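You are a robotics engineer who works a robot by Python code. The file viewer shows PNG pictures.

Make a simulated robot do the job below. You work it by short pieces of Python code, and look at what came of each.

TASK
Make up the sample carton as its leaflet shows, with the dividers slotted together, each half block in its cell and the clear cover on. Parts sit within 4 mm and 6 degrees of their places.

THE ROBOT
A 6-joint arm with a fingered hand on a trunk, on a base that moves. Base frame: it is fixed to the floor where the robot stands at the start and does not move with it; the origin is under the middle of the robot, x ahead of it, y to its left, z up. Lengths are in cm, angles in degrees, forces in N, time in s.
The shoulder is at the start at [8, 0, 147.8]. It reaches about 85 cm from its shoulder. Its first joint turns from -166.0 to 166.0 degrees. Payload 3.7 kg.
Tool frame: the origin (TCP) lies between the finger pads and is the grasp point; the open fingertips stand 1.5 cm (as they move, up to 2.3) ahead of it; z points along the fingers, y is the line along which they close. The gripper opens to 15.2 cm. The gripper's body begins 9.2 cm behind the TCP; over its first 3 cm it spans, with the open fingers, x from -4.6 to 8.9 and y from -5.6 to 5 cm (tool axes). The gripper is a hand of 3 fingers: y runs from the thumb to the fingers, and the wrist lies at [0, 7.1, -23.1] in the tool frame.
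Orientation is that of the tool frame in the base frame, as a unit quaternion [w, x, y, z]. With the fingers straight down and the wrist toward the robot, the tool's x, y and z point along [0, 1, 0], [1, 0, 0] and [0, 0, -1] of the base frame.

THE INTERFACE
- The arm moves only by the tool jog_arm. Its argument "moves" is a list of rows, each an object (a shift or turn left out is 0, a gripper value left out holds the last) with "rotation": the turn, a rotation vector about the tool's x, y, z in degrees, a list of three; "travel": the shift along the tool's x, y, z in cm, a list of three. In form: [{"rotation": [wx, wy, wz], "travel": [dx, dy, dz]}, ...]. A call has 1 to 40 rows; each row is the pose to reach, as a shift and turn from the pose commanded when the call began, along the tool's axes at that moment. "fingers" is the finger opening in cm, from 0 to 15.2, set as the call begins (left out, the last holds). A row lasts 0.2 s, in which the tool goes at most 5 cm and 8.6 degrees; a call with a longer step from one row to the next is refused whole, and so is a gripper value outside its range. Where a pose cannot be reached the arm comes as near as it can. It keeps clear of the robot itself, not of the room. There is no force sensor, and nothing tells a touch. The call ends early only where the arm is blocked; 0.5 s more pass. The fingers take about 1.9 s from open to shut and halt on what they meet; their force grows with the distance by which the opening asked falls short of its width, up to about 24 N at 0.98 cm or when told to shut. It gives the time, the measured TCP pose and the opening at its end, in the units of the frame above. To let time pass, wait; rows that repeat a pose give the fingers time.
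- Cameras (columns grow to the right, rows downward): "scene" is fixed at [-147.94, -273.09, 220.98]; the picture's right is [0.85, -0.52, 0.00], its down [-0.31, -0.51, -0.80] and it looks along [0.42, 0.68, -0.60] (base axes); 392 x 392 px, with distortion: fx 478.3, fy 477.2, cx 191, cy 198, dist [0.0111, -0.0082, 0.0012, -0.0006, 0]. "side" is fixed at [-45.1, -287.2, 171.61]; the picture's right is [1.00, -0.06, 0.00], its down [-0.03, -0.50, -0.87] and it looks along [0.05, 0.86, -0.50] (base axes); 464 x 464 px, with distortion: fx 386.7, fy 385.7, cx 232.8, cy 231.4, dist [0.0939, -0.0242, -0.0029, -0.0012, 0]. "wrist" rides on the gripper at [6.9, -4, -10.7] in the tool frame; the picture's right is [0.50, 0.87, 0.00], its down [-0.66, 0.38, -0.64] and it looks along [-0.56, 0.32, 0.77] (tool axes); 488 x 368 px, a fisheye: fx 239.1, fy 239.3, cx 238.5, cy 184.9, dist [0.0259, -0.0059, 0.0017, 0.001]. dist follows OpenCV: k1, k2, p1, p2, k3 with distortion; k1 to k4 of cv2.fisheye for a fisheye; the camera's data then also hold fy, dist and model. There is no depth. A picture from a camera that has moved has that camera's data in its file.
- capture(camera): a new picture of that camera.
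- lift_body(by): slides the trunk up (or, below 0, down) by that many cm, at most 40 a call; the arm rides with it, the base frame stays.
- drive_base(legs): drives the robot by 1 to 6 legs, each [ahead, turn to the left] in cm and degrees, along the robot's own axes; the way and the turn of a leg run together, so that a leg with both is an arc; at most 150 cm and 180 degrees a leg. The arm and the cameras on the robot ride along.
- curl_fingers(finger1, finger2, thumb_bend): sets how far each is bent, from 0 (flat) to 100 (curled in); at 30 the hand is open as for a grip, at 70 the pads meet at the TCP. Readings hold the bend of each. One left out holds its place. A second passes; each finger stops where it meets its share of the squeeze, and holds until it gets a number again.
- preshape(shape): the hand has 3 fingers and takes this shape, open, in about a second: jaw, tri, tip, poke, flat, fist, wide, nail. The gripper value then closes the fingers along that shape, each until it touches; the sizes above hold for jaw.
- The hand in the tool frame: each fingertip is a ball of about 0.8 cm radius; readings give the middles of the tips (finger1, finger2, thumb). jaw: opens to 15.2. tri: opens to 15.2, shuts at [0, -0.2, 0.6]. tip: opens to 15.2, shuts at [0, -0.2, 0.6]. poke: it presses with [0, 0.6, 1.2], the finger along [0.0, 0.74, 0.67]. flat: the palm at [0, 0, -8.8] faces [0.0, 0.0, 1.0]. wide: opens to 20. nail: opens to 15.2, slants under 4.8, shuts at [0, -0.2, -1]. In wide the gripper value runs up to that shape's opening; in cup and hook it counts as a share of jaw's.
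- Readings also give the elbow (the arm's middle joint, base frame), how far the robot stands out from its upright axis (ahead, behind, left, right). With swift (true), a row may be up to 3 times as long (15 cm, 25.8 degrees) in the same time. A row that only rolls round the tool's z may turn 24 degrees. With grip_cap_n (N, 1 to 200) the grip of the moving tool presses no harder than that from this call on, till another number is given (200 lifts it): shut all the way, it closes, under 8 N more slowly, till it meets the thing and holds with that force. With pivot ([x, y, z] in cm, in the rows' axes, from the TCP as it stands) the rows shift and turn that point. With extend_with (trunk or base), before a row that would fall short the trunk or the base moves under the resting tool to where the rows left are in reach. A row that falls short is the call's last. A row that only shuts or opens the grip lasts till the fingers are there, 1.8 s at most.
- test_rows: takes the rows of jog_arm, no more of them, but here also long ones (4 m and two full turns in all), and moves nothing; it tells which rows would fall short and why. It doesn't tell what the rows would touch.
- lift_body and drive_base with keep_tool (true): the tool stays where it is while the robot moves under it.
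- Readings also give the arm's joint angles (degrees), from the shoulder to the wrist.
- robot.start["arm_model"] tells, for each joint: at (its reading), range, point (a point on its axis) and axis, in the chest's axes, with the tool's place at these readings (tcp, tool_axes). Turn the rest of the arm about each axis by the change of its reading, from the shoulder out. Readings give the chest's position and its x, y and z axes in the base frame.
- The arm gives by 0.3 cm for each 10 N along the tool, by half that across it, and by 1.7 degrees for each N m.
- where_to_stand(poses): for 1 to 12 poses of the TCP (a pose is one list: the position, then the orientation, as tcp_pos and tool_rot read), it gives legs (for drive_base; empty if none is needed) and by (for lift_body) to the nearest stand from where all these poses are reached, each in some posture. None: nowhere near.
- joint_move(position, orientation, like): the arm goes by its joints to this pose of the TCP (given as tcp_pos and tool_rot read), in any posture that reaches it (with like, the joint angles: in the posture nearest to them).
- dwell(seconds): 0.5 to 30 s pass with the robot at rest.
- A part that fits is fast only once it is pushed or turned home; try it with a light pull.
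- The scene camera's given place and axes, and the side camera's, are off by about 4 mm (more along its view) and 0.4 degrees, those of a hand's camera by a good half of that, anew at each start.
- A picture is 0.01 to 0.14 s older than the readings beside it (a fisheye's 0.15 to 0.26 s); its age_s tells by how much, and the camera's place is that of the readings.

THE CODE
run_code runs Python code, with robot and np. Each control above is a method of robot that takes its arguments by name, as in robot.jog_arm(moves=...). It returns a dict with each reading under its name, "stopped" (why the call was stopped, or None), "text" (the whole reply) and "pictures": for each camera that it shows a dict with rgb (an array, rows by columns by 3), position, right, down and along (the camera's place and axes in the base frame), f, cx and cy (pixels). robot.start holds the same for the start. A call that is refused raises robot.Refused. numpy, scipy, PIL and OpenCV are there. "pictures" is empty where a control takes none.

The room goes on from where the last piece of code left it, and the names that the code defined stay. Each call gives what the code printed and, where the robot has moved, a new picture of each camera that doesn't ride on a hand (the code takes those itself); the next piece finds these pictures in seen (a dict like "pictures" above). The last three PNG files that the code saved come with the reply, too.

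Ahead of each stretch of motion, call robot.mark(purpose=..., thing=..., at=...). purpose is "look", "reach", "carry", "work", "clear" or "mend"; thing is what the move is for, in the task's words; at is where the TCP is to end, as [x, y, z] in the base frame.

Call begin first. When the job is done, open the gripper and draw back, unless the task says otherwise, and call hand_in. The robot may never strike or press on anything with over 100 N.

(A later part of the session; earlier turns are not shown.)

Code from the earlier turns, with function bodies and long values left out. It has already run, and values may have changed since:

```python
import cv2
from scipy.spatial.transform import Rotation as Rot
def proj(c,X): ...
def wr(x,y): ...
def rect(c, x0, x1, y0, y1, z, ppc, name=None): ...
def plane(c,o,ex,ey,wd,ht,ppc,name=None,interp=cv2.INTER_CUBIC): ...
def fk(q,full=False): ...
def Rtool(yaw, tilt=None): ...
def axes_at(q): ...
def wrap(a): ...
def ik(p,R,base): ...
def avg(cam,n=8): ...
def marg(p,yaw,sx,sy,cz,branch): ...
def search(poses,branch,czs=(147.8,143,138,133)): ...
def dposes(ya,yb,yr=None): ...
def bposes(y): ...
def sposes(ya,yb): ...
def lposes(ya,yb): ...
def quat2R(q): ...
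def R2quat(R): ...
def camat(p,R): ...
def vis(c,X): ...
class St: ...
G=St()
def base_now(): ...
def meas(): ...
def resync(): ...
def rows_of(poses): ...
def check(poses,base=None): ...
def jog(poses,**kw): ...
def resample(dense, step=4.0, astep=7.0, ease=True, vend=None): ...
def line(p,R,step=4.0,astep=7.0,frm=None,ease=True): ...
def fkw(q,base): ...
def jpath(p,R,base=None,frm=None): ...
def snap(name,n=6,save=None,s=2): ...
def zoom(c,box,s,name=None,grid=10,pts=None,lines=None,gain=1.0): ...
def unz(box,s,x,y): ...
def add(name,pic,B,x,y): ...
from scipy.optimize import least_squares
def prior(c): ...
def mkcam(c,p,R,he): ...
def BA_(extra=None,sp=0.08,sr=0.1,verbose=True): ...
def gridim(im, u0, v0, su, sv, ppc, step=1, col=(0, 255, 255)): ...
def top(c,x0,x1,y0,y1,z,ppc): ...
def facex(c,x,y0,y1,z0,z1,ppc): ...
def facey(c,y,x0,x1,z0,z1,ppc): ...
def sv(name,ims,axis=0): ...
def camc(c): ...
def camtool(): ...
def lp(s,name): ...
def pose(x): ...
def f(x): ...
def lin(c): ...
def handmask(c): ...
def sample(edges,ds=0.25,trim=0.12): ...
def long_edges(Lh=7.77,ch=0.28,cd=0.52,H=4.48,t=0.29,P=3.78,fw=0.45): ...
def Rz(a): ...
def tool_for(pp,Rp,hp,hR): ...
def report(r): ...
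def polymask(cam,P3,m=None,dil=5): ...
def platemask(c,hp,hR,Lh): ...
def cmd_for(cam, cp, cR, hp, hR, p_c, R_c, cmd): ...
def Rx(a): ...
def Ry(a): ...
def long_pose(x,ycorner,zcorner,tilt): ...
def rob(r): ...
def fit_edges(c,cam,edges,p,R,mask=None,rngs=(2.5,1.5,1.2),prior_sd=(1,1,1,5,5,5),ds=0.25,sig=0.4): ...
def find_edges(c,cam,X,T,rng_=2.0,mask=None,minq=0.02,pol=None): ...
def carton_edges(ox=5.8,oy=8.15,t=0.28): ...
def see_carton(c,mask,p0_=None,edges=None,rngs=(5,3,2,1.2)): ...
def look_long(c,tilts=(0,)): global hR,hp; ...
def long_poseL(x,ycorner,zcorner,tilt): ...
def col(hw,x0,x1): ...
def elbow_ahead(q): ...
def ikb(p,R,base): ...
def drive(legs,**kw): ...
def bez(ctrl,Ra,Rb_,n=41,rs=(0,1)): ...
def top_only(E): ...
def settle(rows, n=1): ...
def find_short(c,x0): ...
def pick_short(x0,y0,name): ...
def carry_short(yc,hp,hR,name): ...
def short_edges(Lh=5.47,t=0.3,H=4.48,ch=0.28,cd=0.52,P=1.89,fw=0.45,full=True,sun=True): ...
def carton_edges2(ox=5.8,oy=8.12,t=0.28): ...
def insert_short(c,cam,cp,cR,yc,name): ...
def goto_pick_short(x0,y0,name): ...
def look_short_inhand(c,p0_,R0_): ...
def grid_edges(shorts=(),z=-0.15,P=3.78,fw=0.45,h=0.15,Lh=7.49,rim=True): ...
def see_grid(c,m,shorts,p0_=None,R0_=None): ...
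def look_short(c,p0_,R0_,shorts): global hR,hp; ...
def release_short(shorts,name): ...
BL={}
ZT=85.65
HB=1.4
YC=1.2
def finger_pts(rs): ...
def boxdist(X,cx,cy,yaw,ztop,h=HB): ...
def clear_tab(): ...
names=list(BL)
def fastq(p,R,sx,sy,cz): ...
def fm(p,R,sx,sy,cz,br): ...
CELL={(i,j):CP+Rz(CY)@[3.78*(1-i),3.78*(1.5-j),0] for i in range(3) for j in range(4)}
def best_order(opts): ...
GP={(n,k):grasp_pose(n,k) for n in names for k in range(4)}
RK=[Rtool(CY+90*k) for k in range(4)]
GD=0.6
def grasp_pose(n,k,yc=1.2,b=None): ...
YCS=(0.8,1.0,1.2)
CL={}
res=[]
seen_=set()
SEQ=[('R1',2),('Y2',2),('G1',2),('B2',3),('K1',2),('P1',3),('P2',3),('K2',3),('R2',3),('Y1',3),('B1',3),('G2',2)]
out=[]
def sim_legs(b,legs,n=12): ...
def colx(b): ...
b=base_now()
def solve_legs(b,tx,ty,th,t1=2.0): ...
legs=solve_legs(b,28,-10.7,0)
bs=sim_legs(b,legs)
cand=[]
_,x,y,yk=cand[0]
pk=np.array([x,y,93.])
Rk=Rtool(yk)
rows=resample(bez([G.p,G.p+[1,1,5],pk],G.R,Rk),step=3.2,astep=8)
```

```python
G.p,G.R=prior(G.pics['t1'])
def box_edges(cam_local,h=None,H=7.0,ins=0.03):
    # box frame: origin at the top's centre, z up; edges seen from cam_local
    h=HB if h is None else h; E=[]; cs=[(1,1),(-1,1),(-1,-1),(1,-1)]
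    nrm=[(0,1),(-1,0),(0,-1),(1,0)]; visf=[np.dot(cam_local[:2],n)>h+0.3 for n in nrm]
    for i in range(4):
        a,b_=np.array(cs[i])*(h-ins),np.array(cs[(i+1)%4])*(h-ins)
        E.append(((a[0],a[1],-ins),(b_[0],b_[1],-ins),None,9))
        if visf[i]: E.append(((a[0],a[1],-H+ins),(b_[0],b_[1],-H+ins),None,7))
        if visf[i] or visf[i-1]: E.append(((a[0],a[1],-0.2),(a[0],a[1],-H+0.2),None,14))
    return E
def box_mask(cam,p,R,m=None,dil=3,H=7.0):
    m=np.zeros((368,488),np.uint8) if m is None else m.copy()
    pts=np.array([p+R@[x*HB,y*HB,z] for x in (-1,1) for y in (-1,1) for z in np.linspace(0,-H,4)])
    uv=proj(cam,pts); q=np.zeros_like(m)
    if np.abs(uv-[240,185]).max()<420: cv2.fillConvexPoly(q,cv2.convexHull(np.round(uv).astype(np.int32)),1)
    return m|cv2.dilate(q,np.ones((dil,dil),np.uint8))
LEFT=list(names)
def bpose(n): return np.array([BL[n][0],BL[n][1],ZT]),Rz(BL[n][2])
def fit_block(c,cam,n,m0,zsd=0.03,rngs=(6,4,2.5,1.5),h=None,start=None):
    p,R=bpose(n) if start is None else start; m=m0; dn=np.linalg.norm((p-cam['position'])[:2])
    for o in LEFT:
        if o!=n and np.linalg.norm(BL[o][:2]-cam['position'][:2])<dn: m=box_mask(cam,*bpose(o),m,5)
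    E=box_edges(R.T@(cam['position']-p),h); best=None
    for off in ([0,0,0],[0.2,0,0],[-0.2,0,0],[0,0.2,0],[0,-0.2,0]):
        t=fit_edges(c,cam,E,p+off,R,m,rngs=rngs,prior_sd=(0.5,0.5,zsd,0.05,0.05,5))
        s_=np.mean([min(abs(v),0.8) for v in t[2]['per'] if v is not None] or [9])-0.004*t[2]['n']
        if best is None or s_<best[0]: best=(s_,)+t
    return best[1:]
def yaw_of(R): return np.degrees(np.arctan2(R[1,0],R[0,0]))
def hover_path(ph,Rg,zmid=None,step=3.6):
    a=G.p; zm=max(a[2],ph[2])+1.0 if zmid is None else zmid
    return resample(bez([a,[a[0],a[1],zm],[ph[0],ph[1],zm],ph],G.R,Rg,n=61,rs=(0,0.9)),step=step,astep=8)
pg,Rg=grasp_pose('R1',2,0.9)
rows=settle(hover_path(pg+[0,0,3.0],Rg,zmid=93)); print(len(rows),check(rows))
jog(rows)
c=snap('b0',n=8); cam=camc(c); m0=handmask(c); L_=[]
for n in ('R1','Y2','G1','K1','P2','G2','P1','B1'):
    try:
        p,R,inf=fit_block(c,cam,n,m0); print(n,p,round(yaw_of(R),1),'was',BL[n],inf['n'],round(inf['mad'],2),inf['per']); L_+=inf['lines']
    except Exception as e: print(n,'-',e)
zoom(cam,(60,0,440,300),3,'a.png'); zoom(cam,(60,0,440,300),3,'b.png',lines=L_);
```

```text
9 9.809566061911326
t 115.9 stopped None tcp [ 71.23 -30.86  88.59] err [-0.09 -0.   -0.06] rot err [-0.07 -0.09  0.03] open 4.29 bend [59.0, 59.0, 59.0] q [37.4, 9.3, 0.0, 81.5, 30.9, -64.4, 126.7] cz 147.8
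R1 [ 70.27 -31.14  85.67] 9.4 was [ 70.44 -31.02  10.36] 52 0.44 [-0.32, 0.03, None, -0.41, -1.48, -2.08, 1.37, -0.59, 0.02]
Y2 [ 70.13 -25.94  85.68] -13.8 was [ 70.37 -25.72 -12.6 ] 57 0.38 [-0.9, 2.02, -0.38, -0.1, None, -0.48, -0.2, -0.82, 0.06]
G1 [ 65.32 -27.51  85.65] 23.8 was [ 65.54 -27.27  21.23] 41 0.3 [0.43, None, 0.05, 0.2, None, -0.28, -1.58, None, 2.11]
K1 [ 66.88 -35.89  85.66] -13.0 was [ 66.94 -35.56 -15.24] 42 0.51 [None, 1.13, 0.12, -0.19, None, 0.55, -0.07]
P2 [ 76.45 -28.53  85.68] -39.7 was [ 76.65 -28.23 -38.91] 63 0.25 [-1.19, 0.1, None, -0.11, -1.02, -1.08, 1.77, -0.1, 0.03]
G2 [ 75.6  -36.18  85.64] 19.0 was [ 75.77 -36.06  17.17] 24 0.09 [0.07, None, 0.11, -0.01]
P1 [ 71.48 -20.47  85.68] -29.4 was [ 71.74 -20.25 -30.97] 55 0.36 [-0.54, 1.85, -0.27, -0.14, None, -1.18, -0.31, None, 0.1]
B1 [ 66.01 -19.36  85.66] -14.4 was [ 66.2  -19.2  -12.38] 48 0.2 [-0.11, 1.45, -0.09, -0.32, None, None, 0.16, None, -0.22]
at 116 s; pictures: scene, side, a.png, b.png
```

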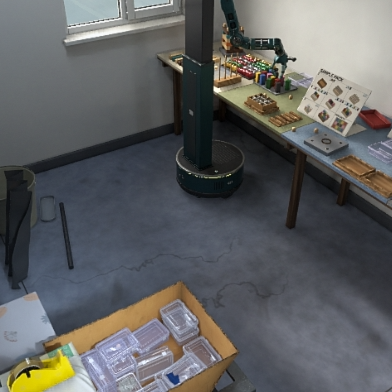

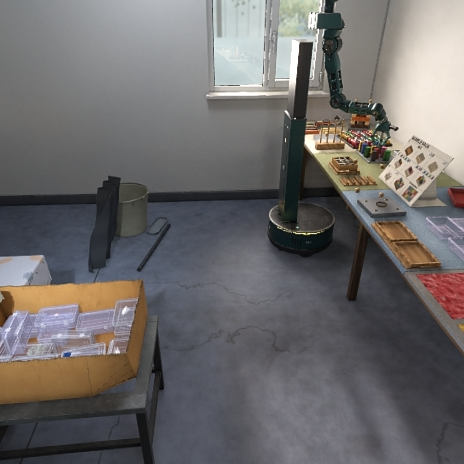

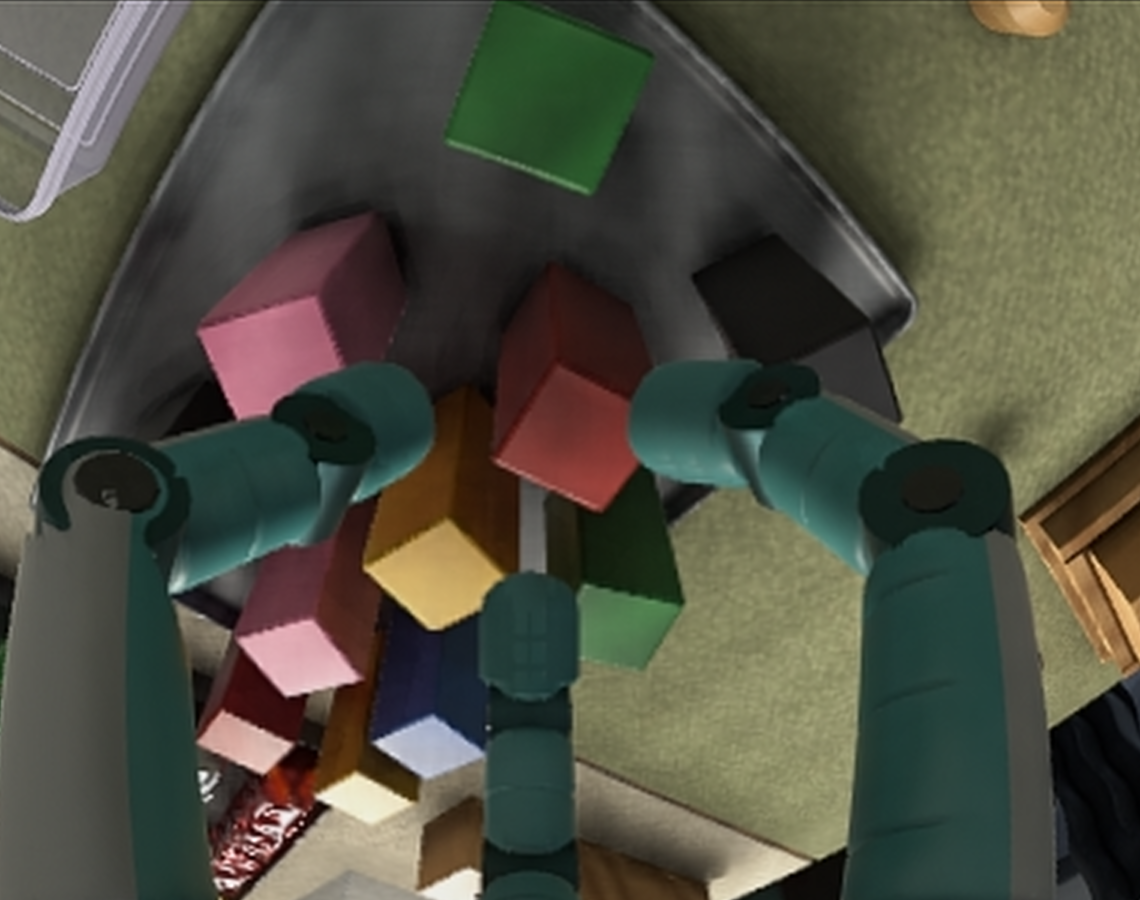

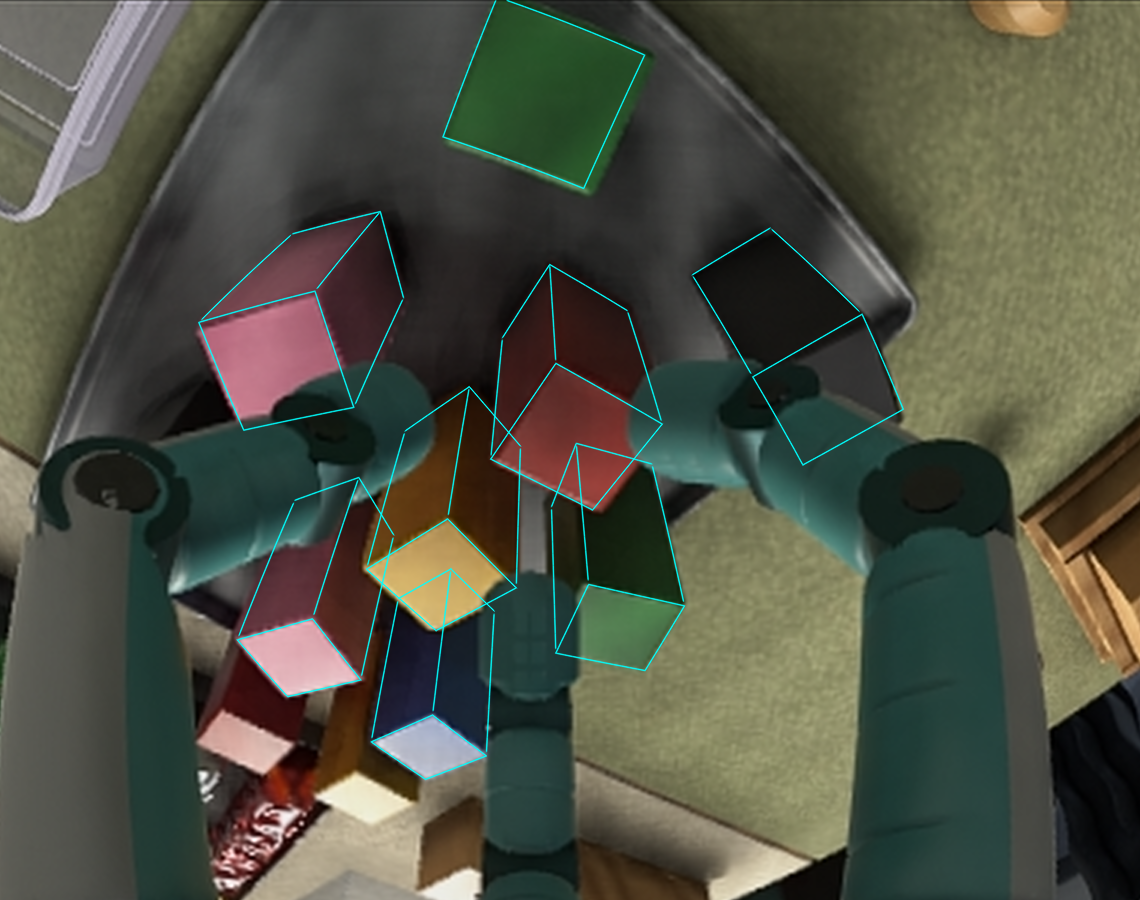

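```python
def block_score(c,cam,ns,h,zt,H,m0):
    tot=[];ps={}
    for n in ns:
        p,R=bpose(n); p=p+[-0.2,-0.2,0]; p[2]=zt; m=m0; dn=np.linalg.norm((p-cam['position'])[:2])
        for o in LEFT:
            if o!=n and np.linalg.norm(BL[o][:2]-cam['position'][:2])<dn: m=box_mask(cam,bpose(o)[0]+[-0.2,-0.2,0],bpose(o)[1],m,5)
        t=fit_edges(c,cam,box_edges(R.T@(cam['position']-p),h,H),p,R,m,rngs=(6,4,2.5,1.5),prior_sd=(0.5,0.5,0.005,0.05,0.05,5))
        tot+=[min(abs(v),1.5) for v in t[2]['per'] if v is not None]; ps[n]=t
    return np.mean(tot),ps
for zt in (85.5,85.7,85.9,86.1):
    print(zt,[[round(block_score(c,cam,('R1','P2','K1','Y2','P1'),h,zt,H,m0)[0],2) for h in (1.35,1.4,1.45,1.5)] for H in (6.8,7.0,7.2)])
sv('a.png',[zoom(c,(195,0,290,75),8,gain=1.8),zoom(c,(215,80,290,180),8,gain=1.8)],1)
```

```text
85.5 [[np.float64(0.64), np.float64(0.65), np.float64(0.46), np.float64(0.48)], [np.float64(0.6), np.float64(0.62), np.float64(0.51), np.float64(0.45)], [np.float64(0.64), np.float64(0.66), np.float64(0.48), np.float64(0.37)]]
85.7 [[np.float64(0.59), np.float64(0.65), np.float64(0.47), np.float64(0.47)], [np.float64(0.64), np.float64(0.68), np.float64(0.44), np.float64(0.44)], [np.float64(0.61), np.float64(0.58), np.float64(0.35), np.float64(0.39)]]
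85.9 [[np.float64(0.64), np.float64(0.54), np.float64(0.47), np.float64(0.58)], [np.float64(0.67), np.float64(0.52), np.float64(0.36), np.float64(0.53)], [np.float64(0.61), np.float64(0.45), np.float64(0.35), np.float64(0.45)]]
86.1 [[np.float64(0.68), np.float64(0.47), np.float64(0.42), np.float64(0.63)], [np.float64(0.6), np.float64(0.37), np.float64(0.39), np.float64(0.46)], [np.float64(0.56), np.float64(0.35), np.float64(0.36), np.float64(0.37)]]
at 116 s; pictures: a.png
```

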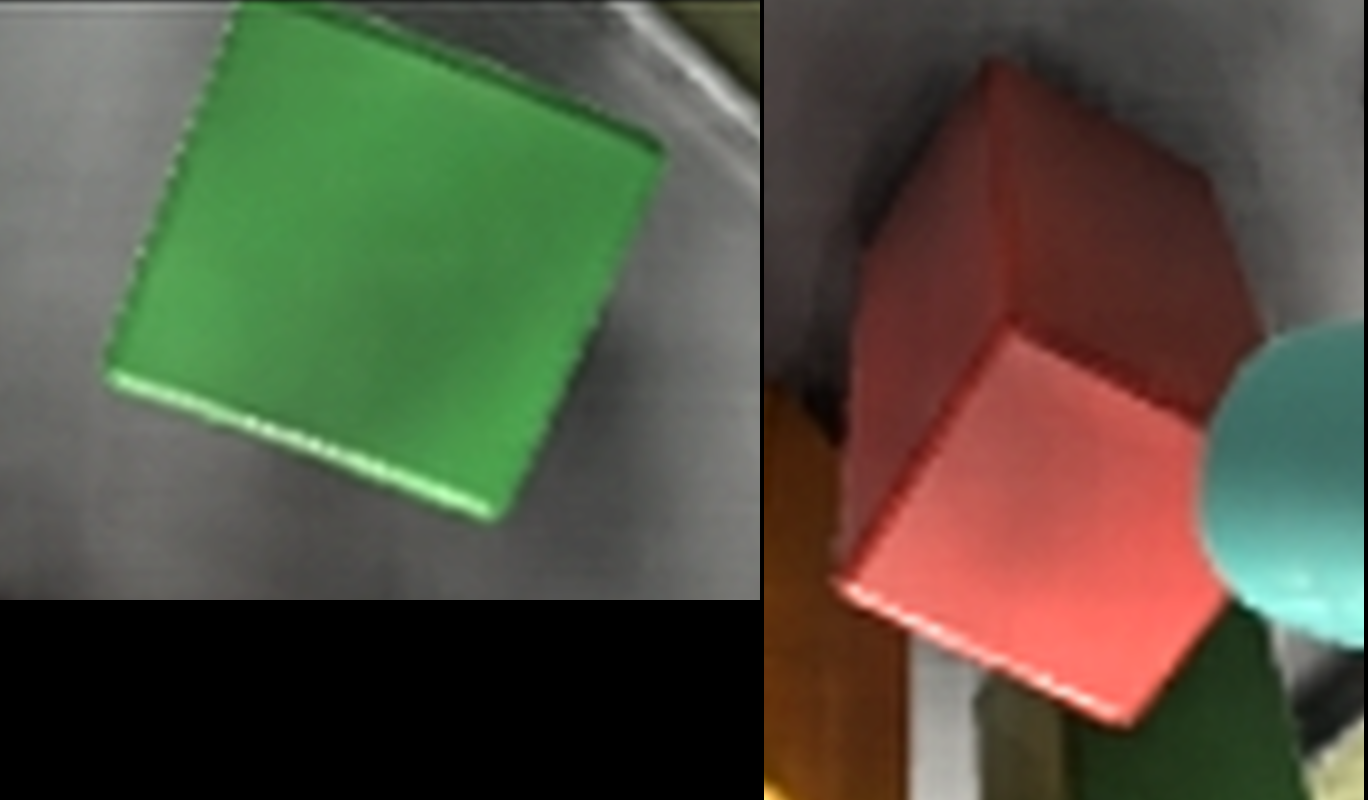

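```python
BH=7.0; CHM=0.1
def box_edges(cl,h=None,H=None,ch=None,crease=False):
    h=HB if h is None else h; H=BH if H is None else H; ch=CHM if ch is None else ch
    ctr=np.array([0,0,-H/2]); hs=np.array([h,h,H/2]); cl=np.array(cl)-ctr; E=[]
    for ax in range(3):
        i,j=[a for a in range(3) if a!=ax]
        for si in (1,-1):
            for sj in (1,-1):
                vi=cl[i]*si>hs[i]; vj=cl[j]*sj>hs[j]; vc=(cl[i]*si+cl[j]*sj)>(hs[i]+hs[j]-ch)
                if vi and vj:
                    if not crease: continue
                    oi,oj=hs[i]-ch/2,hs[j]-ch/2
                elif vi: oi,oj=(hs[i]-ch,hs[j]) if vc else (hs[i],hs[j]-ch)
                elif vj: oi,oj=(hs[i],hs[j]-ch) if vc else (hs[i]-ch,hs[j])
                else: continue
                a=np.zeros(3); a[i]=si*oi; a[j]=sj*oj; b_=a.copy(); a[ax]=-(hs[ax]-0.2); b_[ax]=hs[ax]-0.2
                E.append((a+ctr,b_+ctr,None,14 if ax==2 else 9))
    return E
def joint_blocks(views,ns,x0,iters=(4,2.5,1.5)):
    x=np.array(x0,float)
    for rg in iters:
        obs=[]
        for vi,(c_,cm,m0_) in enumerate(views):
            for bi,n in enumerate(ns):
                p=np.array([x[3+3*bi],x[4+3*bi],x[1]]); R=Rz(x[5+3*bi]); m=m0_; dn=np.linalg.norm((p-cm['position'])[:2])
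                for o in LEFT:
                    if o!=n and np.linalg.norm(BL[o][:2]-cm['position'][:2])<dn: m=box_mask(cm,bpose(o)[0]+[-0.15,-0.2,0.1],bpose(o)[1],m,7)
                cl=R.T@(cm['position']-p); X,T,Pl,I=sample(box_edges(cl,x[0],x[2]))
                e,nn,ok=find_edges(c_,cm,p+X@R.T,T@R.T,rg,m,minq=0.03)
                if ok.any(): obs.append((cm,bi,X[ok]/[x[0],x[0],x[2]],e[ok],nn[ok],vi))
        def f(v):
            r=[rob(np.einsum('ij,ij->i',proj(cm,np.array([v[3+3*bi],v[4+3*bi],v[1]])+(Xn*[v[0],v[0],v[2]])@Rz(v[5+3*bi]).T+v[3+3*len(ns)+3*vi:][:3])-e,nn)/0.4) for cm,bi,Xn,e,nn,vi in obs]
            return np.concatenate(r+[v[3+3*len(ns):]/0.03])
        s=least_squares(f,x); x=s.x
    return x,np.median(np.abs(s.fun)),np.sqrt(np.diag(np.linalg.inv(s.jac.T@s.jac)))
ns=['R1','Y2','G1','P2','K1','P1','B1','G2']
views=[(G.pics[k],camc(G.pics[k]),handmask(G.pics[k])) for k in ('b0','t1','w1')]
x0=np.r_[1.47,85.8,7.1,np.concatenate([BL[n]+[-0.15,-0.2,0] for n in ns]),np.zeros(9)]
x,md,sd_=joint_blocks(views,ns,x0); print(x[:3],sd_[:3],md,x[-9:])
for i,n in enumerate(ns): print(n,x[3+3*i:6+3*i],BL[n])
```

```text
[ 1.49 85.71  7.11] [0.   0.03 0.02] 0.4341946758392826 [-0.13 -0.03 -0.05  0.12 -0.09  0.03  0.01  0.12  0.02]
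R1 [ 70.35 -31.17  12.27] [ 70.44 -31.02  10.36]
Y2 [ 70.32 -25.87 -16.48] [ 70.37 -25.72 -12.6 ]
G1 [ 65.53 -27.42  23.06] [ 65.54 -27.27  21.23]
P2 [ 76.53 -28.38 -37.6 ] [ 76.65 -28.23 -38.91]
K1 [ 66.83 -35.74 -16.11] [ 66.94 -35.56 -15.24]
P1 [ 71.69 -20.43 -28.18] [ 71.74 -20.25 -30.97]
B1 [ 66.16 -19.31 -11.06] [ 66.2  -19.2  -12.38]
G2 [ 75.73 -36.17  19.4 ] [ 75.77 -36.06  17.17]
at 116 s; pictures: none, as the robot has not moved
```

```python
HB=1.495; BH=7.1; ZT=85.71
for n in names:
    if n in ns: BL[n]=x[3+3*ns.index(n):6+3*ns.index(n)].copy()
    else: BL[n][:2]+=[-0.06,-0.15]
def fit_block(c,cam,n,m0,zsd=0.03,rngs=(5,3,2,1.2)):
    p,R=bpose(n); m=m0; dn=np.linalg.norm((p-cam['position'])[:2])
    for o in LEFT:
        if o!=n and np.linalg.norm(BL[o][:2]-cam['position'][:2])<dn: m=box_mask(cam,*bpose(o),m,7)
    E=box_edges(R.T@(cam['position']-p)); best=None
    for off in ([0,0,0],[0.2,0,0],[-0.2,0,0],[0,0.2,0],[0,-0.2,0]):
        t=fit_edges(c,cam,E,p+off,R,m,rngs=rngs,prior_sd=(0.5,0.5,zsd,0.1,0.1,4))
        s_=np.mean([min(abs(v),0.8) for v in t[2]['per'] if v is not None] or [9])-0.004*t[2]['n']
        if best is None or s_<best[0]: best=(s_,)+t
    return best[1:]
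def finger_clear(p,R,rs,n):
    F=finger_pts(rs); X=p+F[:,:3]@R.T
    cl={m:round(float((boxdist(X,*BL[m],ZT,HB)-F[:,3]).min()),2) for m in LEFT if m!=n}
    return {m:v for m,v in cl.items() if v<0.8}
def aim(c,n,k,yc,show='a.png'):
    cam=camc(c); p,R,inf=fit_block(c,cam,n,handmask(c)); yw=yaw_of(R)
    print(n,'seen',p,round(yw,1),'map',BL[n],inf['n'],round(inf['mad'],2),inf['per'])
    Rg=Rtool(yw+90*k); pg=np.array([p[0],p[1],p[2]-GD+0.6])-yc*Rg[:,1]
    if show: zoom(cam,(150,40,400,260),4,show,lines=inf['lines'],gain=1.4)
    # same step from the commanded pose as from the pictured one
    dR=Rg@cam['Rt'].T
    return c['cmd'][0]+(pg-cam['p']),dR@c['cmd'][1]
pg,Rg=aim(c,'R1',2,0.9); print(pg,G.p)
for yc in (0.7,0.9,1.1):
    for rs in ((3.0,3.0,2.86),(2.95,2.95,2.6-yc)): print(yc,rs,finger_clear(*grasp_pose('R1',2,yc),rs,'R1'))
```

```text
R1 seen [ 70.2  -31.22  85.68] 11.3 map [ 70.35 -31.17  12.27] 51 0.15 [-0.14, 0.01, 0.07, 0.03, 0.08, -0.24]
[ 71.13 -31.17  85.81] [ 71.32 -30.86  88.65]
0.7 (3.0, 3.0, 2.86) {'K1': 0.36, 'G1': 0.09, 'Y2': 0.36, 'P2': 0.18}
0.7 (2.95, 2.95, 1.9000000000000001) {'K1': 0.37, 'G1': 0.11, 'Y2': 0.38, 'P2': 0.74}
0.9 (3.0, 3.0, 2.86) {'K1': 0.53, 'G1': 0.26, 'Y2': 0.27, 'P2': 0.05}
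0.9 (2.95, 2.95, 1.7000000000000002) {'K1': 0.54, 'G1': 0.28, 'Y2': 0.29, 'P2': 0.74}
1.1 (3.0, 3.0, 2.86) {'K1': 0.71, 'G1': 0.44, 'Y2': 0.18, 'P2': -0.07}
1.1 (2.95, 2.95, 1.5) {'K1': 0.72, 'G1': 0.46, 'Y2': 0.21, 'P2': 0.74}
at 116 s; pictures: a.png
```

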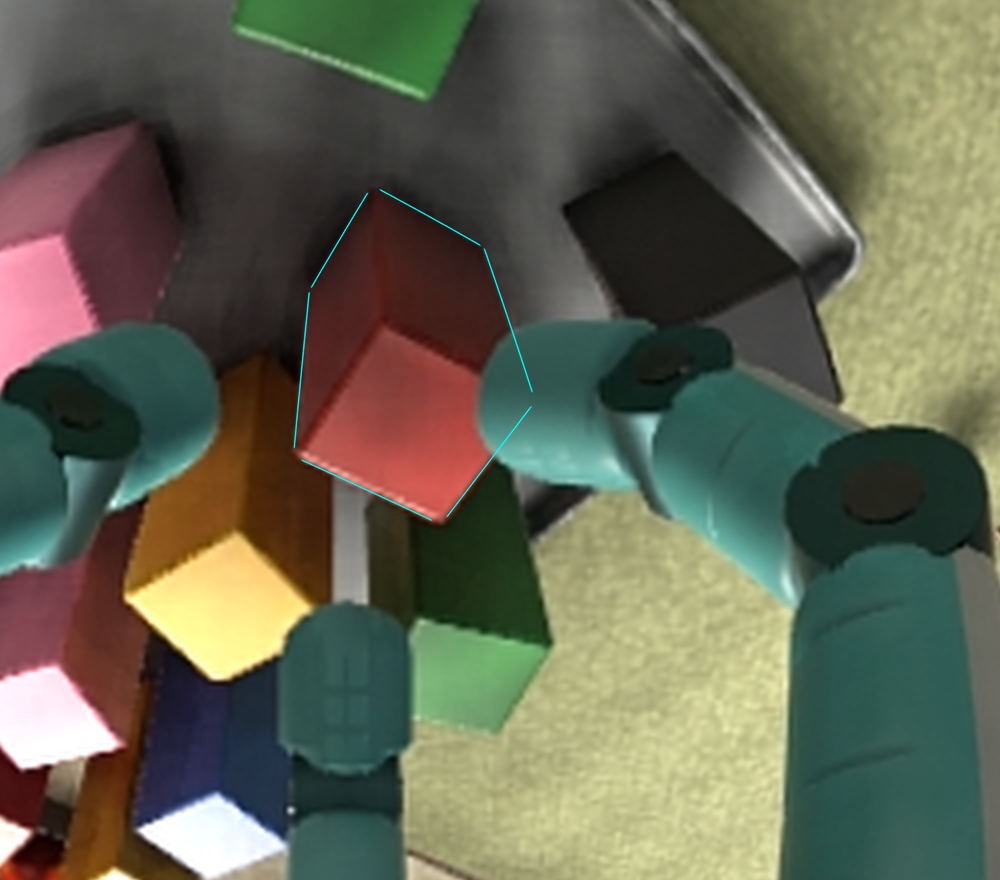

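```python
def curl(f1,f2,th):
    r=robot.curl_fingers(finger1=f1,finger2=f2,thumb_bend=th); report(r); print(r['fingertips']); return r
jog([(G.p+(pg-G.p)*np.array([a,a,b_]),Rg) for a,b_ in ((1,0.3),(1,0.65),(1,0.9),(1,1))],grip_cap_n=8)
curl(70,70,67.6)
c=snap('b1',n=6); zoom(c,(150,40,400,260),4,'a.png',gain=1.4);
```

```text
t 117.0 stopped None tcp [ 71.17 -31.24  85.51] err [ 0.04 -0.07 -0.3 ] rot err [-0.32  0.1  -0.08] open 4.29 bend [59.0, 59.0, 59.0] q [38.2, 10.7, 0.0, 73.2, 33.5, -59.3, 120.9] cz 147.8
t 118.3 stopped None tcp [ 71.13 -31.21  85.55] err [-0.   -0.04 -0.26] rot err [-0.32  0.1  -0.08] open 2.04 bend [60.0, 60.0, 66.0] q [38.2, 10.6, 0.0, 73.4, 33.5, -59.4, 121.0] cz 147.81
[[2.16, 1.19, 0.89], [-2.24, 1.32, 0.85], [0.05, -1.53, 0.62]]
at 118 s; pictures: scene, side, a.png
```

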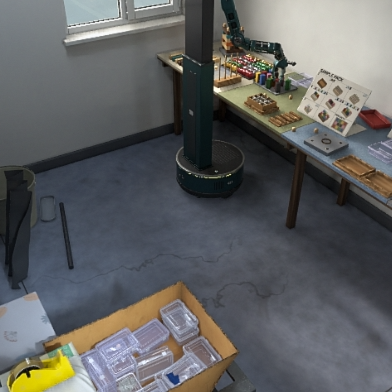

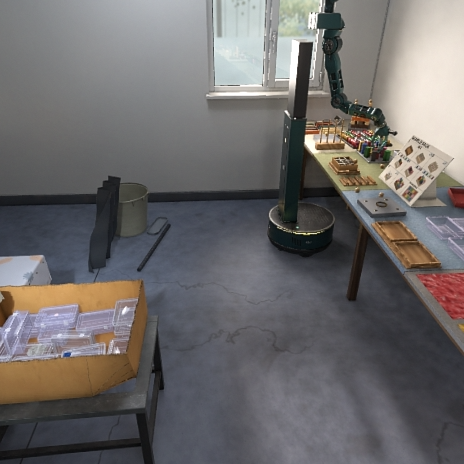

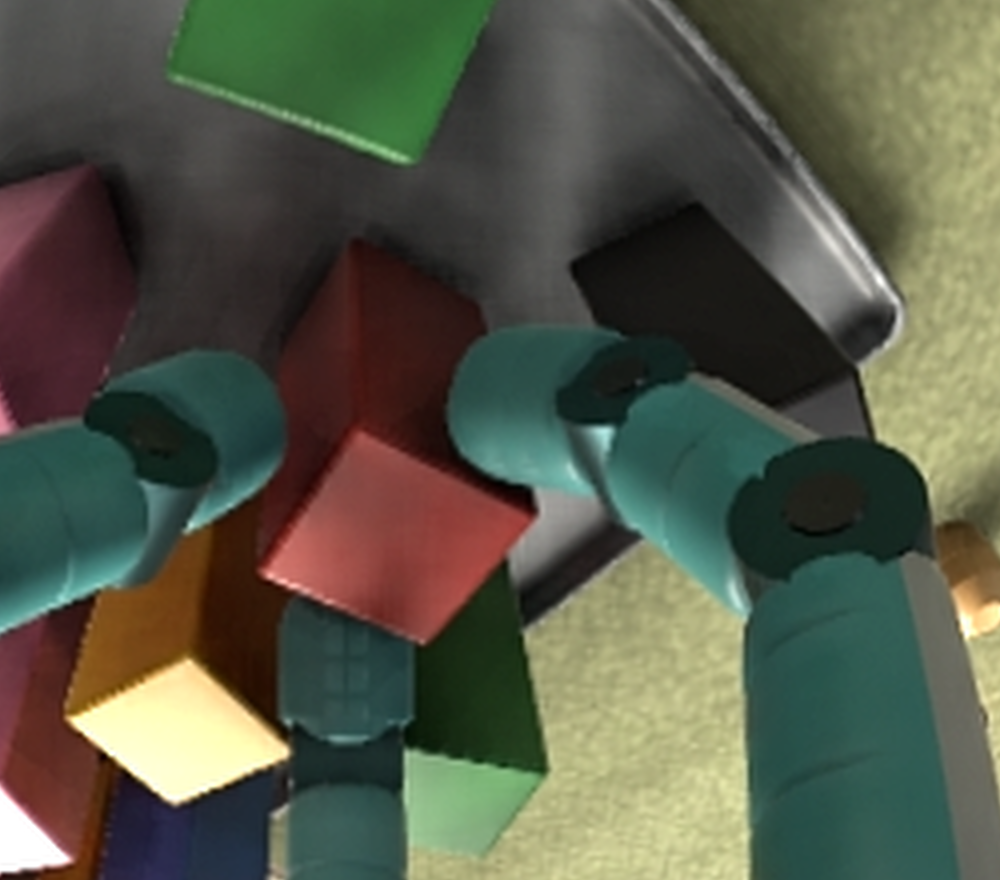

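```python
RB0=np.diag([1.,-1.,-1.])   # block frame (z up) in the tool frame
def block_inhand(c,p0_,R0_,m=None,sd=(0.4,0.4,0.3,3,3,4),show=None):
    ct=camtool(); m=handmask(c) if m is None else m; best=None
    E=box_edges(R0_.T@(ct['position']-p0_),crease=True)
    for off,rv in (([0,0,0],[0,0,0]),([0.15,0,0],[0,0,0]),([-0.15,0,0],[0,0,0]),([0,0.2,0],[0,0,0]),([0,-0.2,0],[0,0,0]),([0,0,0],[3,0,0]),([0,0,0],[-3,0,0]),([0,0,0],[0,3,0]),([0,0,0],[0,-3,0])):
        t=fit_edges(c,ct,E,np.array(p0_)+off,Rot.from_rotvec(np.radians(rv)).as_matrix()@R0_,m,rngs=(6,4,2.5,1.5),prior_sd=sd)
        s_=np.mean([min(abs(v),1.0) if v is not None else 0.7 for v in t[2]['per']])+t[2]['mad']-0.003*t[2]['n']
        if best is None or s_<best[0]: best=(s_,)+t
    _,p,R,inf=best
    print('in hand',p,np.degrees(Rot.from_matrix(R@RB0.T).as_rotvec()),inf['n'],round(inf['mad'],2),inf['per'],'sd',inf['sd'])
    if show: ct['rgb']=c['rgb']; zoom(ct,(190,80,310,220),7,show,lines=inf['lines'],gain=1.4)
    return p,R,inf
hp,hR,inf=block_inhand(c,np.array([0,0.9,-0.1]),RB0,show='a.png')
cam=camc(c); print(cam['p'],cam['p']+cam['Rt']@hp)
```

```text
in hand [-0.17  0.97  0.03] [1.07 0.96 0.01] 65 0.14 [-0.11, -0.0, 0.04, 0.08, 0.01, -0.01, 0.34, -0.0, -0.62] sd [0.02 0.02 0.04 0.15 0.18 0.33]
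[ 71.16 -31.05  85.54] [ 70.18 -31.07  85.51]
at 118 s; pictures: a.png
```

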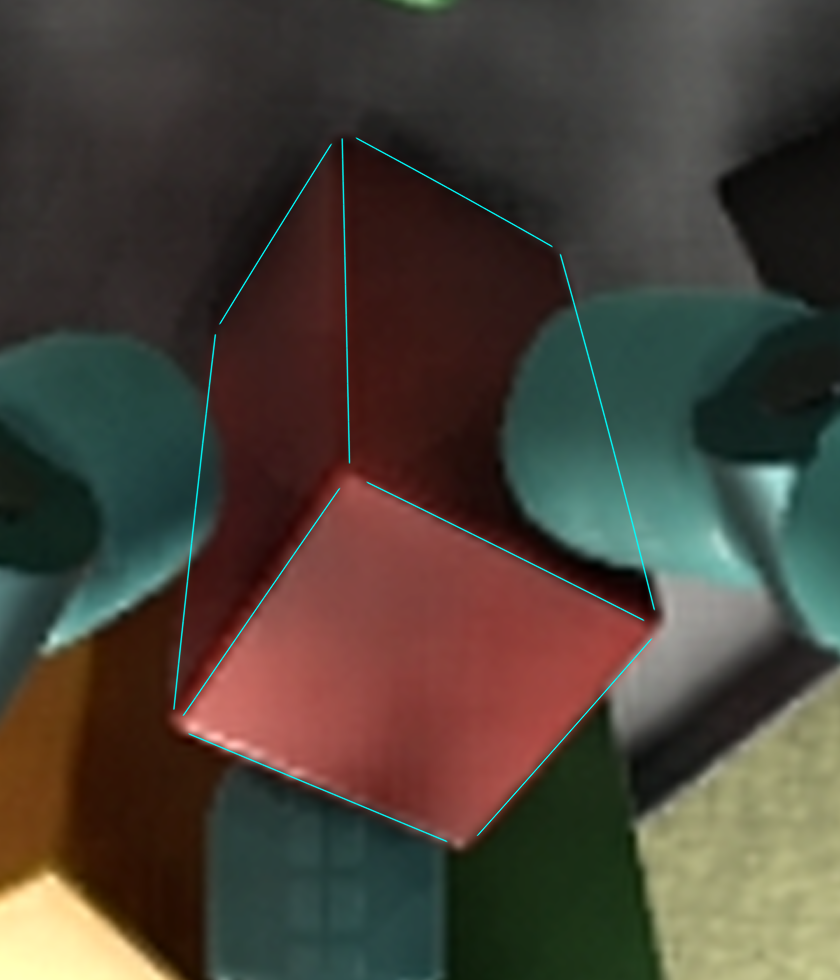

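```python
def box_edges(cl,h=None,H=None,ch=None,crease=False):
    h=HB if h is None else h; H=BH if H is None else H; ch=CHM if ch is None else ch
    ctr=np.array([0,0,-H/2]); hs=np.array([h,h,H/2]); cl=np.array(cl)-ctr; E=[]
    for ax in range(3):
        i,j=[a for a in range(3) if a!=ax]
        for si in (1,-1):
            for sj in (1,-1):
                vi=cl[i]*si>hs[i]; vj=cl[j]*sj>hs[j]; vc=(cl[i]*si+cl[j]*sj)>(hs[i]+hs[j]-ch)
                if vi and vj:
                    if not crease or ax==2: continue
                    oi,oj=hs[i]-ch*0.8,hs[j]-ch*0.2
                elif vi: oi,oj=(hs[i]-ch,hs[j]) if vc else (hs[i],hs[j]-ch)
                elif vj: oi,oj=(hs[i],hs[j]-ch) if vc else (hs[i]-ch,hs[j])
                else: continue
                a=np.zeros(3); a[i]=si*oi; a[j]=sj*oj; b_=a.copy(); a[ax]=-(hs[ax]-0.2); b_[ax]=hs[ax]-0.2
                E.append((a+ctr,b_+ctr,None,14 if ax==2 else 9))
    return E
hp,hR,inf=block_inhand(c,np.array([0,0.9,-0.1]),RB0)
PLACED={}
CP=np.array([43.1,-48.2,84.13]); CY=0.58
def cell_xy(ij): return np.array([3.78*(1-ij[0]),3.78*(1.5-ij[1])])
RBC=Rtool(180)@RB0   # block frame in the carton's frame when the hand points 180
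def carry_block(n,ij,hp,hR,name,zbot=0.8,zcl=86.9):
    pt,Rt=tool_for(CP+Rz(CY)@np.r_[cell_xy(ij),zbot+BH],Rz(CY)@RBC,hp,hR)
    robot.mark(purpose='carry',thing=COL[n[0]]+' half block',at=[float(pt[0]),float(pt[1]),87.0])
    a=G.p; zc=zcl+BH+hp[2]
    up1=np.array([a[0],a[1],zc-2.2]); dirn=(pt-a)*[1,1,0]; dirn/=np.linalg.norm(dirn)
    dense=[(a+(up1-a)*t,G.R) for t in np.linspace(0,1,8)][:-1]+bez([up1,up1+[0,0,2.6],up1+[0,0,2.8]+dirn*1.0,np.r_[pt[:2],max(zc,pt[2])+0.8]-dirn*4,np.r_[pt[:2],max(zc,pt[2])+0.6],pt],G.R,Rt,n=61,rs=(0.1,0.9))
    rows=settle(resample(dense,step=3.4,astep=8)); print(len(rows),check(rows))
    tx=robot.test_rows(moves=rows_of(rows))['text']
    if not tx.startswith('every'): print(tx); return None
    jog(rows); print(G.last['fingertips']); LEFT.remove(n)
    return snap(name,n=8)
COL={'R':'red','Y':'yellow','G':'green','B':'blue','K':'black','P':'pink'}
def look_place(c,hp0,hR0,show='a.png'):
    global hp,hR
    hp,hR,inf=block_inhand(c,hp0,hR0); l1=inf['lines']
    cam0=camc(c); m=box_mask(camtool(),hp,hR,handmask(c),5)
    for ij in PLACED: m=box_mask(cam0,CP+Rz(CY)@np.r_[cell_xy(ij),2.45],Rz(CY),m,9,H=2.8)
    cam,cp,cR,inf=see_grid2(c,m)
    Pp=cam['p']+cam['Rt']@hp; PR=cam['Rt']@hR
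    print('bottom',cR.T@(Pp+PR@[0,0,-BH]-cp),'top',cR.T@(Pp-cp),np.degrees(Rot.from_matrix(cR.T@PR@RBC.T).as_rotvec()),'tcp',cR.T@(cam['p']-cp))
    if show: zoom(cam,(110,0,420,300),4,show,lines=inf['lines']+[(cam['p']+cam['Rt']@a,cam['p']+cam['Rt']@b_) for a,b_ in l1],gain=1.2)
    return cam,cp,cR
def see_grid2(c,m):
    cam=camc(c); best=None; E=grid_edges((3.78,0,-3.78),rim=False)+carton_edges(oy=8.12)[:6]
    for off in ([0,0,0],[0.15,0.15,0],[-0.15,0.15,0],[0.15,-0.15,0],[-0.15,-0.15,0]):
        p,R,inf=fit_edges(c,cam,E,CP+off,Rz(CY),m,rngs=(4,2.5,1.5,1.2),prior_sd=(0.3,0.3,0.1,0.1,0.1,0.4))
        v=[min(abs(v),0.6) for v in inf['per'] if v is not None]; s_=np.mean(v)-0.002*inf['n']
        if best is None or s_<best[0]: best=(s_,p,R,inf)
    print('grid',best[1],np.degrees(Rot.from_matrix(best[2]).as_rotvec()),best[3]['n'],round(best[3]['mad'],2))
    return (cam,)+best[1:]
c=carry_block('R1',(0,3),np.array([-0.1,0.95,0]),RB0,'b2')
cam,cp,cR=look_place(c,hp,hR)
```

```text
in hand [-0.08  0.89 -0.08] [ 0.61  0.4  -0.39] 56 0.12 [-0.11, -0.04, 0.0, 0.06, -0.01, -0.07, -0.12, -0.38] sd [0.02 0.02 0.04 0.15 0.18 0.4 ]
15 24.060583256017722
t 121.6 stopped None tcp [ 47.79 -54.03  91.93] err [-0.1  -0.11 -0.1 ] rot err [-0.    0.   -0.09] open 2.04 bend [60.0, 60.0, 66.0] q [85.0, 23.3, 0.0, 68.3, 39.8, -87.4, 95.6] cz 147.8
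[[2.18, 1.31, 0.89], [-2.24, 1.32, 0.85], [0.05, -1.53, 0.62]]
in hand [-0.04  0.91  0.02] [ 2.91 -0.15  0.12] 52 0.19 [0.05, 0.08, -0.09, 0.09, 0.09, -0.12, 0.87, 0.59] sd [0.03 0.02 0.05 0.17 0.17 0.48]
grid [ 43.05 -48.25  84.17] [-0.05  0.18  0.54] 316 0.16
bottom [ 4.15 -5.63  0.68] top [ 3.77 -5.66  7.77] [ 0.22 -3.07 -0.11] tcp [ 4.68 -5.7   7.8 ]
at 122 s; pictures: scene, side, a.png
```

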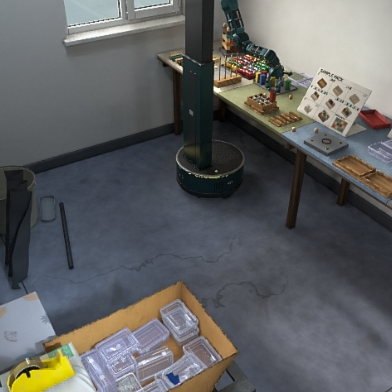

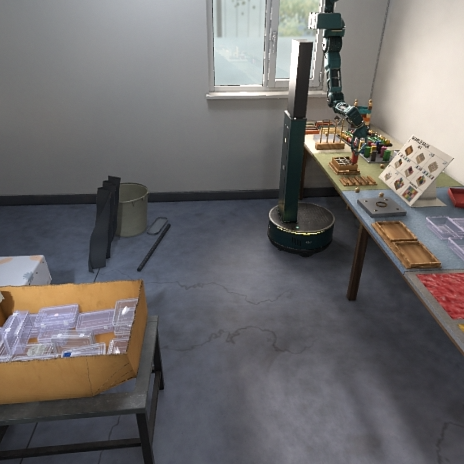

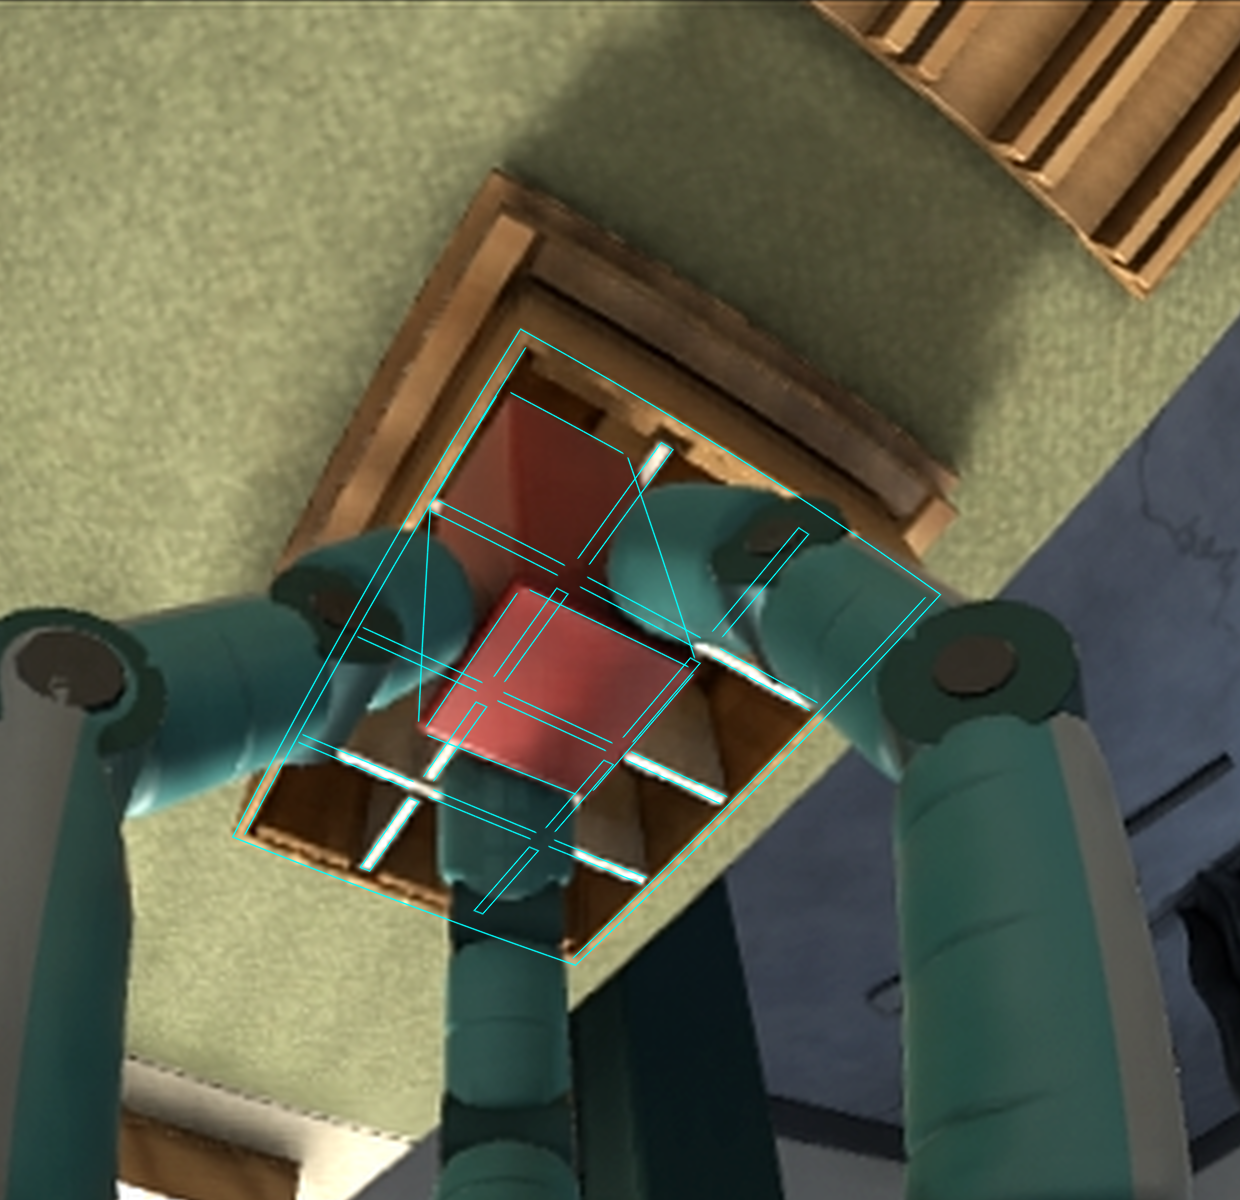

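```python
ct=camtool(); ct['rgb']=c['rgb']; ct1=camtool(); ct1['rgb']=G.pics['b1']['rgb']
sv('a.png',[zoom(ct,(200,85,295,205),7,gain=1.8),zoom(ct1,(200,85,295,205),7,gain=1.8)],1)
```

```text
at 122 s; pictures: a.png
```

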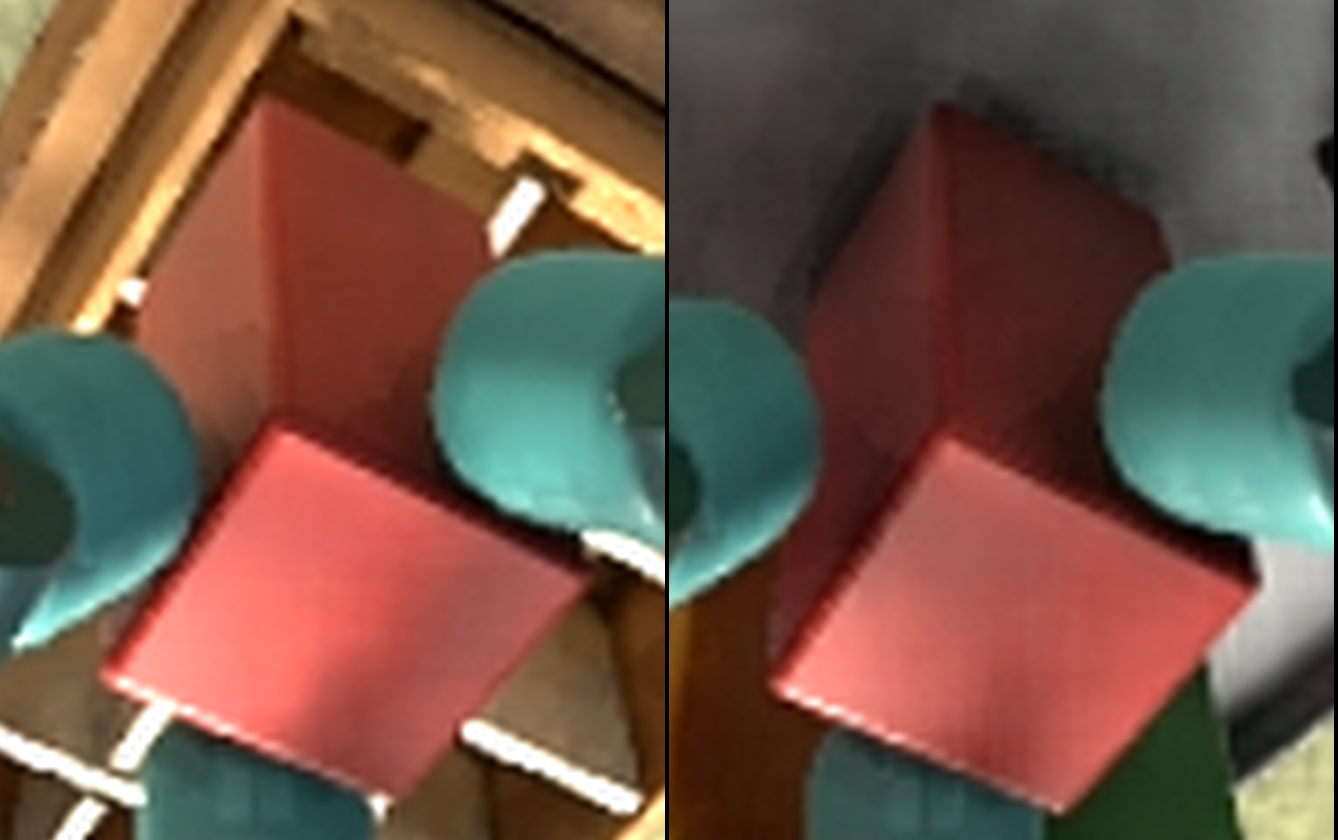

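```python
def block_track(c,p0_,R0_,rngs=(2.0,1.5,1.0),sd=(0.1,0.1,0.1,0.8,0.8,1.5)):
    ct=camtool(); E=box_edges(R0_.T@(ct['position']-p0_),crease=True)
    p,R,inf=fit_edges(c,ct,E,p0_,R0_,handmask(c),rngs=rngs,prior_sd=sd)
    print('in hand',p,np.degrees(Rot.from_matrix(R@RB0.T).as_rotvec()),inf['n'],round(inf['mad'],2),inf['per'])
    return p,R,inf
def look_place(c,hp0,hR0,show='a.png'):
    global hp,hR
    hp,hR,inf=block_track(c,hp0,hR0); l1=inf['lines']
    cam0=camc(c); m=box_mask(camtool(),hp,hR,handmask(c),5)
    for ij in PLACED: m=box_mask(cam0,CP+Rz(CY)@np.r_[cell_xy(ij),2.45],Rz(CY),m,9,H=2.8)
    cam,cp,cR,inf=see_grid2(c,m)
    Pp=cam['p']+cam['Rt']@hp; PR=cam['Rt']@hR
    print('bottom',cR.T@(Pp+PR@[0,0,-BH]-cp),'top',cR.T@(Pp-cp),np.degrees(Rot.from_matrix(cR.T@PR@RBC.T).as_rotvec()),'tcp',cR.T@(cam['p']-cp))
    if show:
        i1=zoom(cam,(110,0,420,300),3,lines=inf['lines'],gain=1.2); i2=zoom(cam,(200,80,295,208),7,lines=[(cam['p']+cam['Rt']@a,cam['p']+cam['Rt']@b_) for a,b_ in l1],gain=1.6)
        sv(show,[i1,i2],1)
    return cam,cp,cR
hp0,hR0,_=block_inhand(G.pics['b1'],np.array([0,0.9,-0.1]),RB0,sd=(0.4,0.4,0.2,0.3,0.3,4))
cam,cp,cR=look_place(c,hp0,hR0); print(cell_xy((0,3)))
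```

```text
in hand [-0.06  0.87 -0.11] [ 0.42  0.22 -0.29] 56 0.13 [-0.3, 0.04, 0.02, 0.12, -0.05, -0.14, -0.01, -0.4] sd [0.02 0.02 0.04 0.13 0.15 0.4 ]
in hand [-0.06  0.92  0.04] [ 1.28 -0.14 -0.18] 53 0.12 [-0.07, 0.04, 0.38, 0.03, -0.0, 0.06, 0.08, 0.33]
grid [ 43.05 -48.25  84.17] [-0.05  0.18  0.54] 319 0.16
bottom [ 3.94 -5.62  0.65] top [ 3.76 -5.64  7.75] [ 0.21 -1.44  0.19] tcp [ 4.68 -5.7   7.8 ]
[ 3.78 -5.67]
at 122 s; pictures: a.png
```

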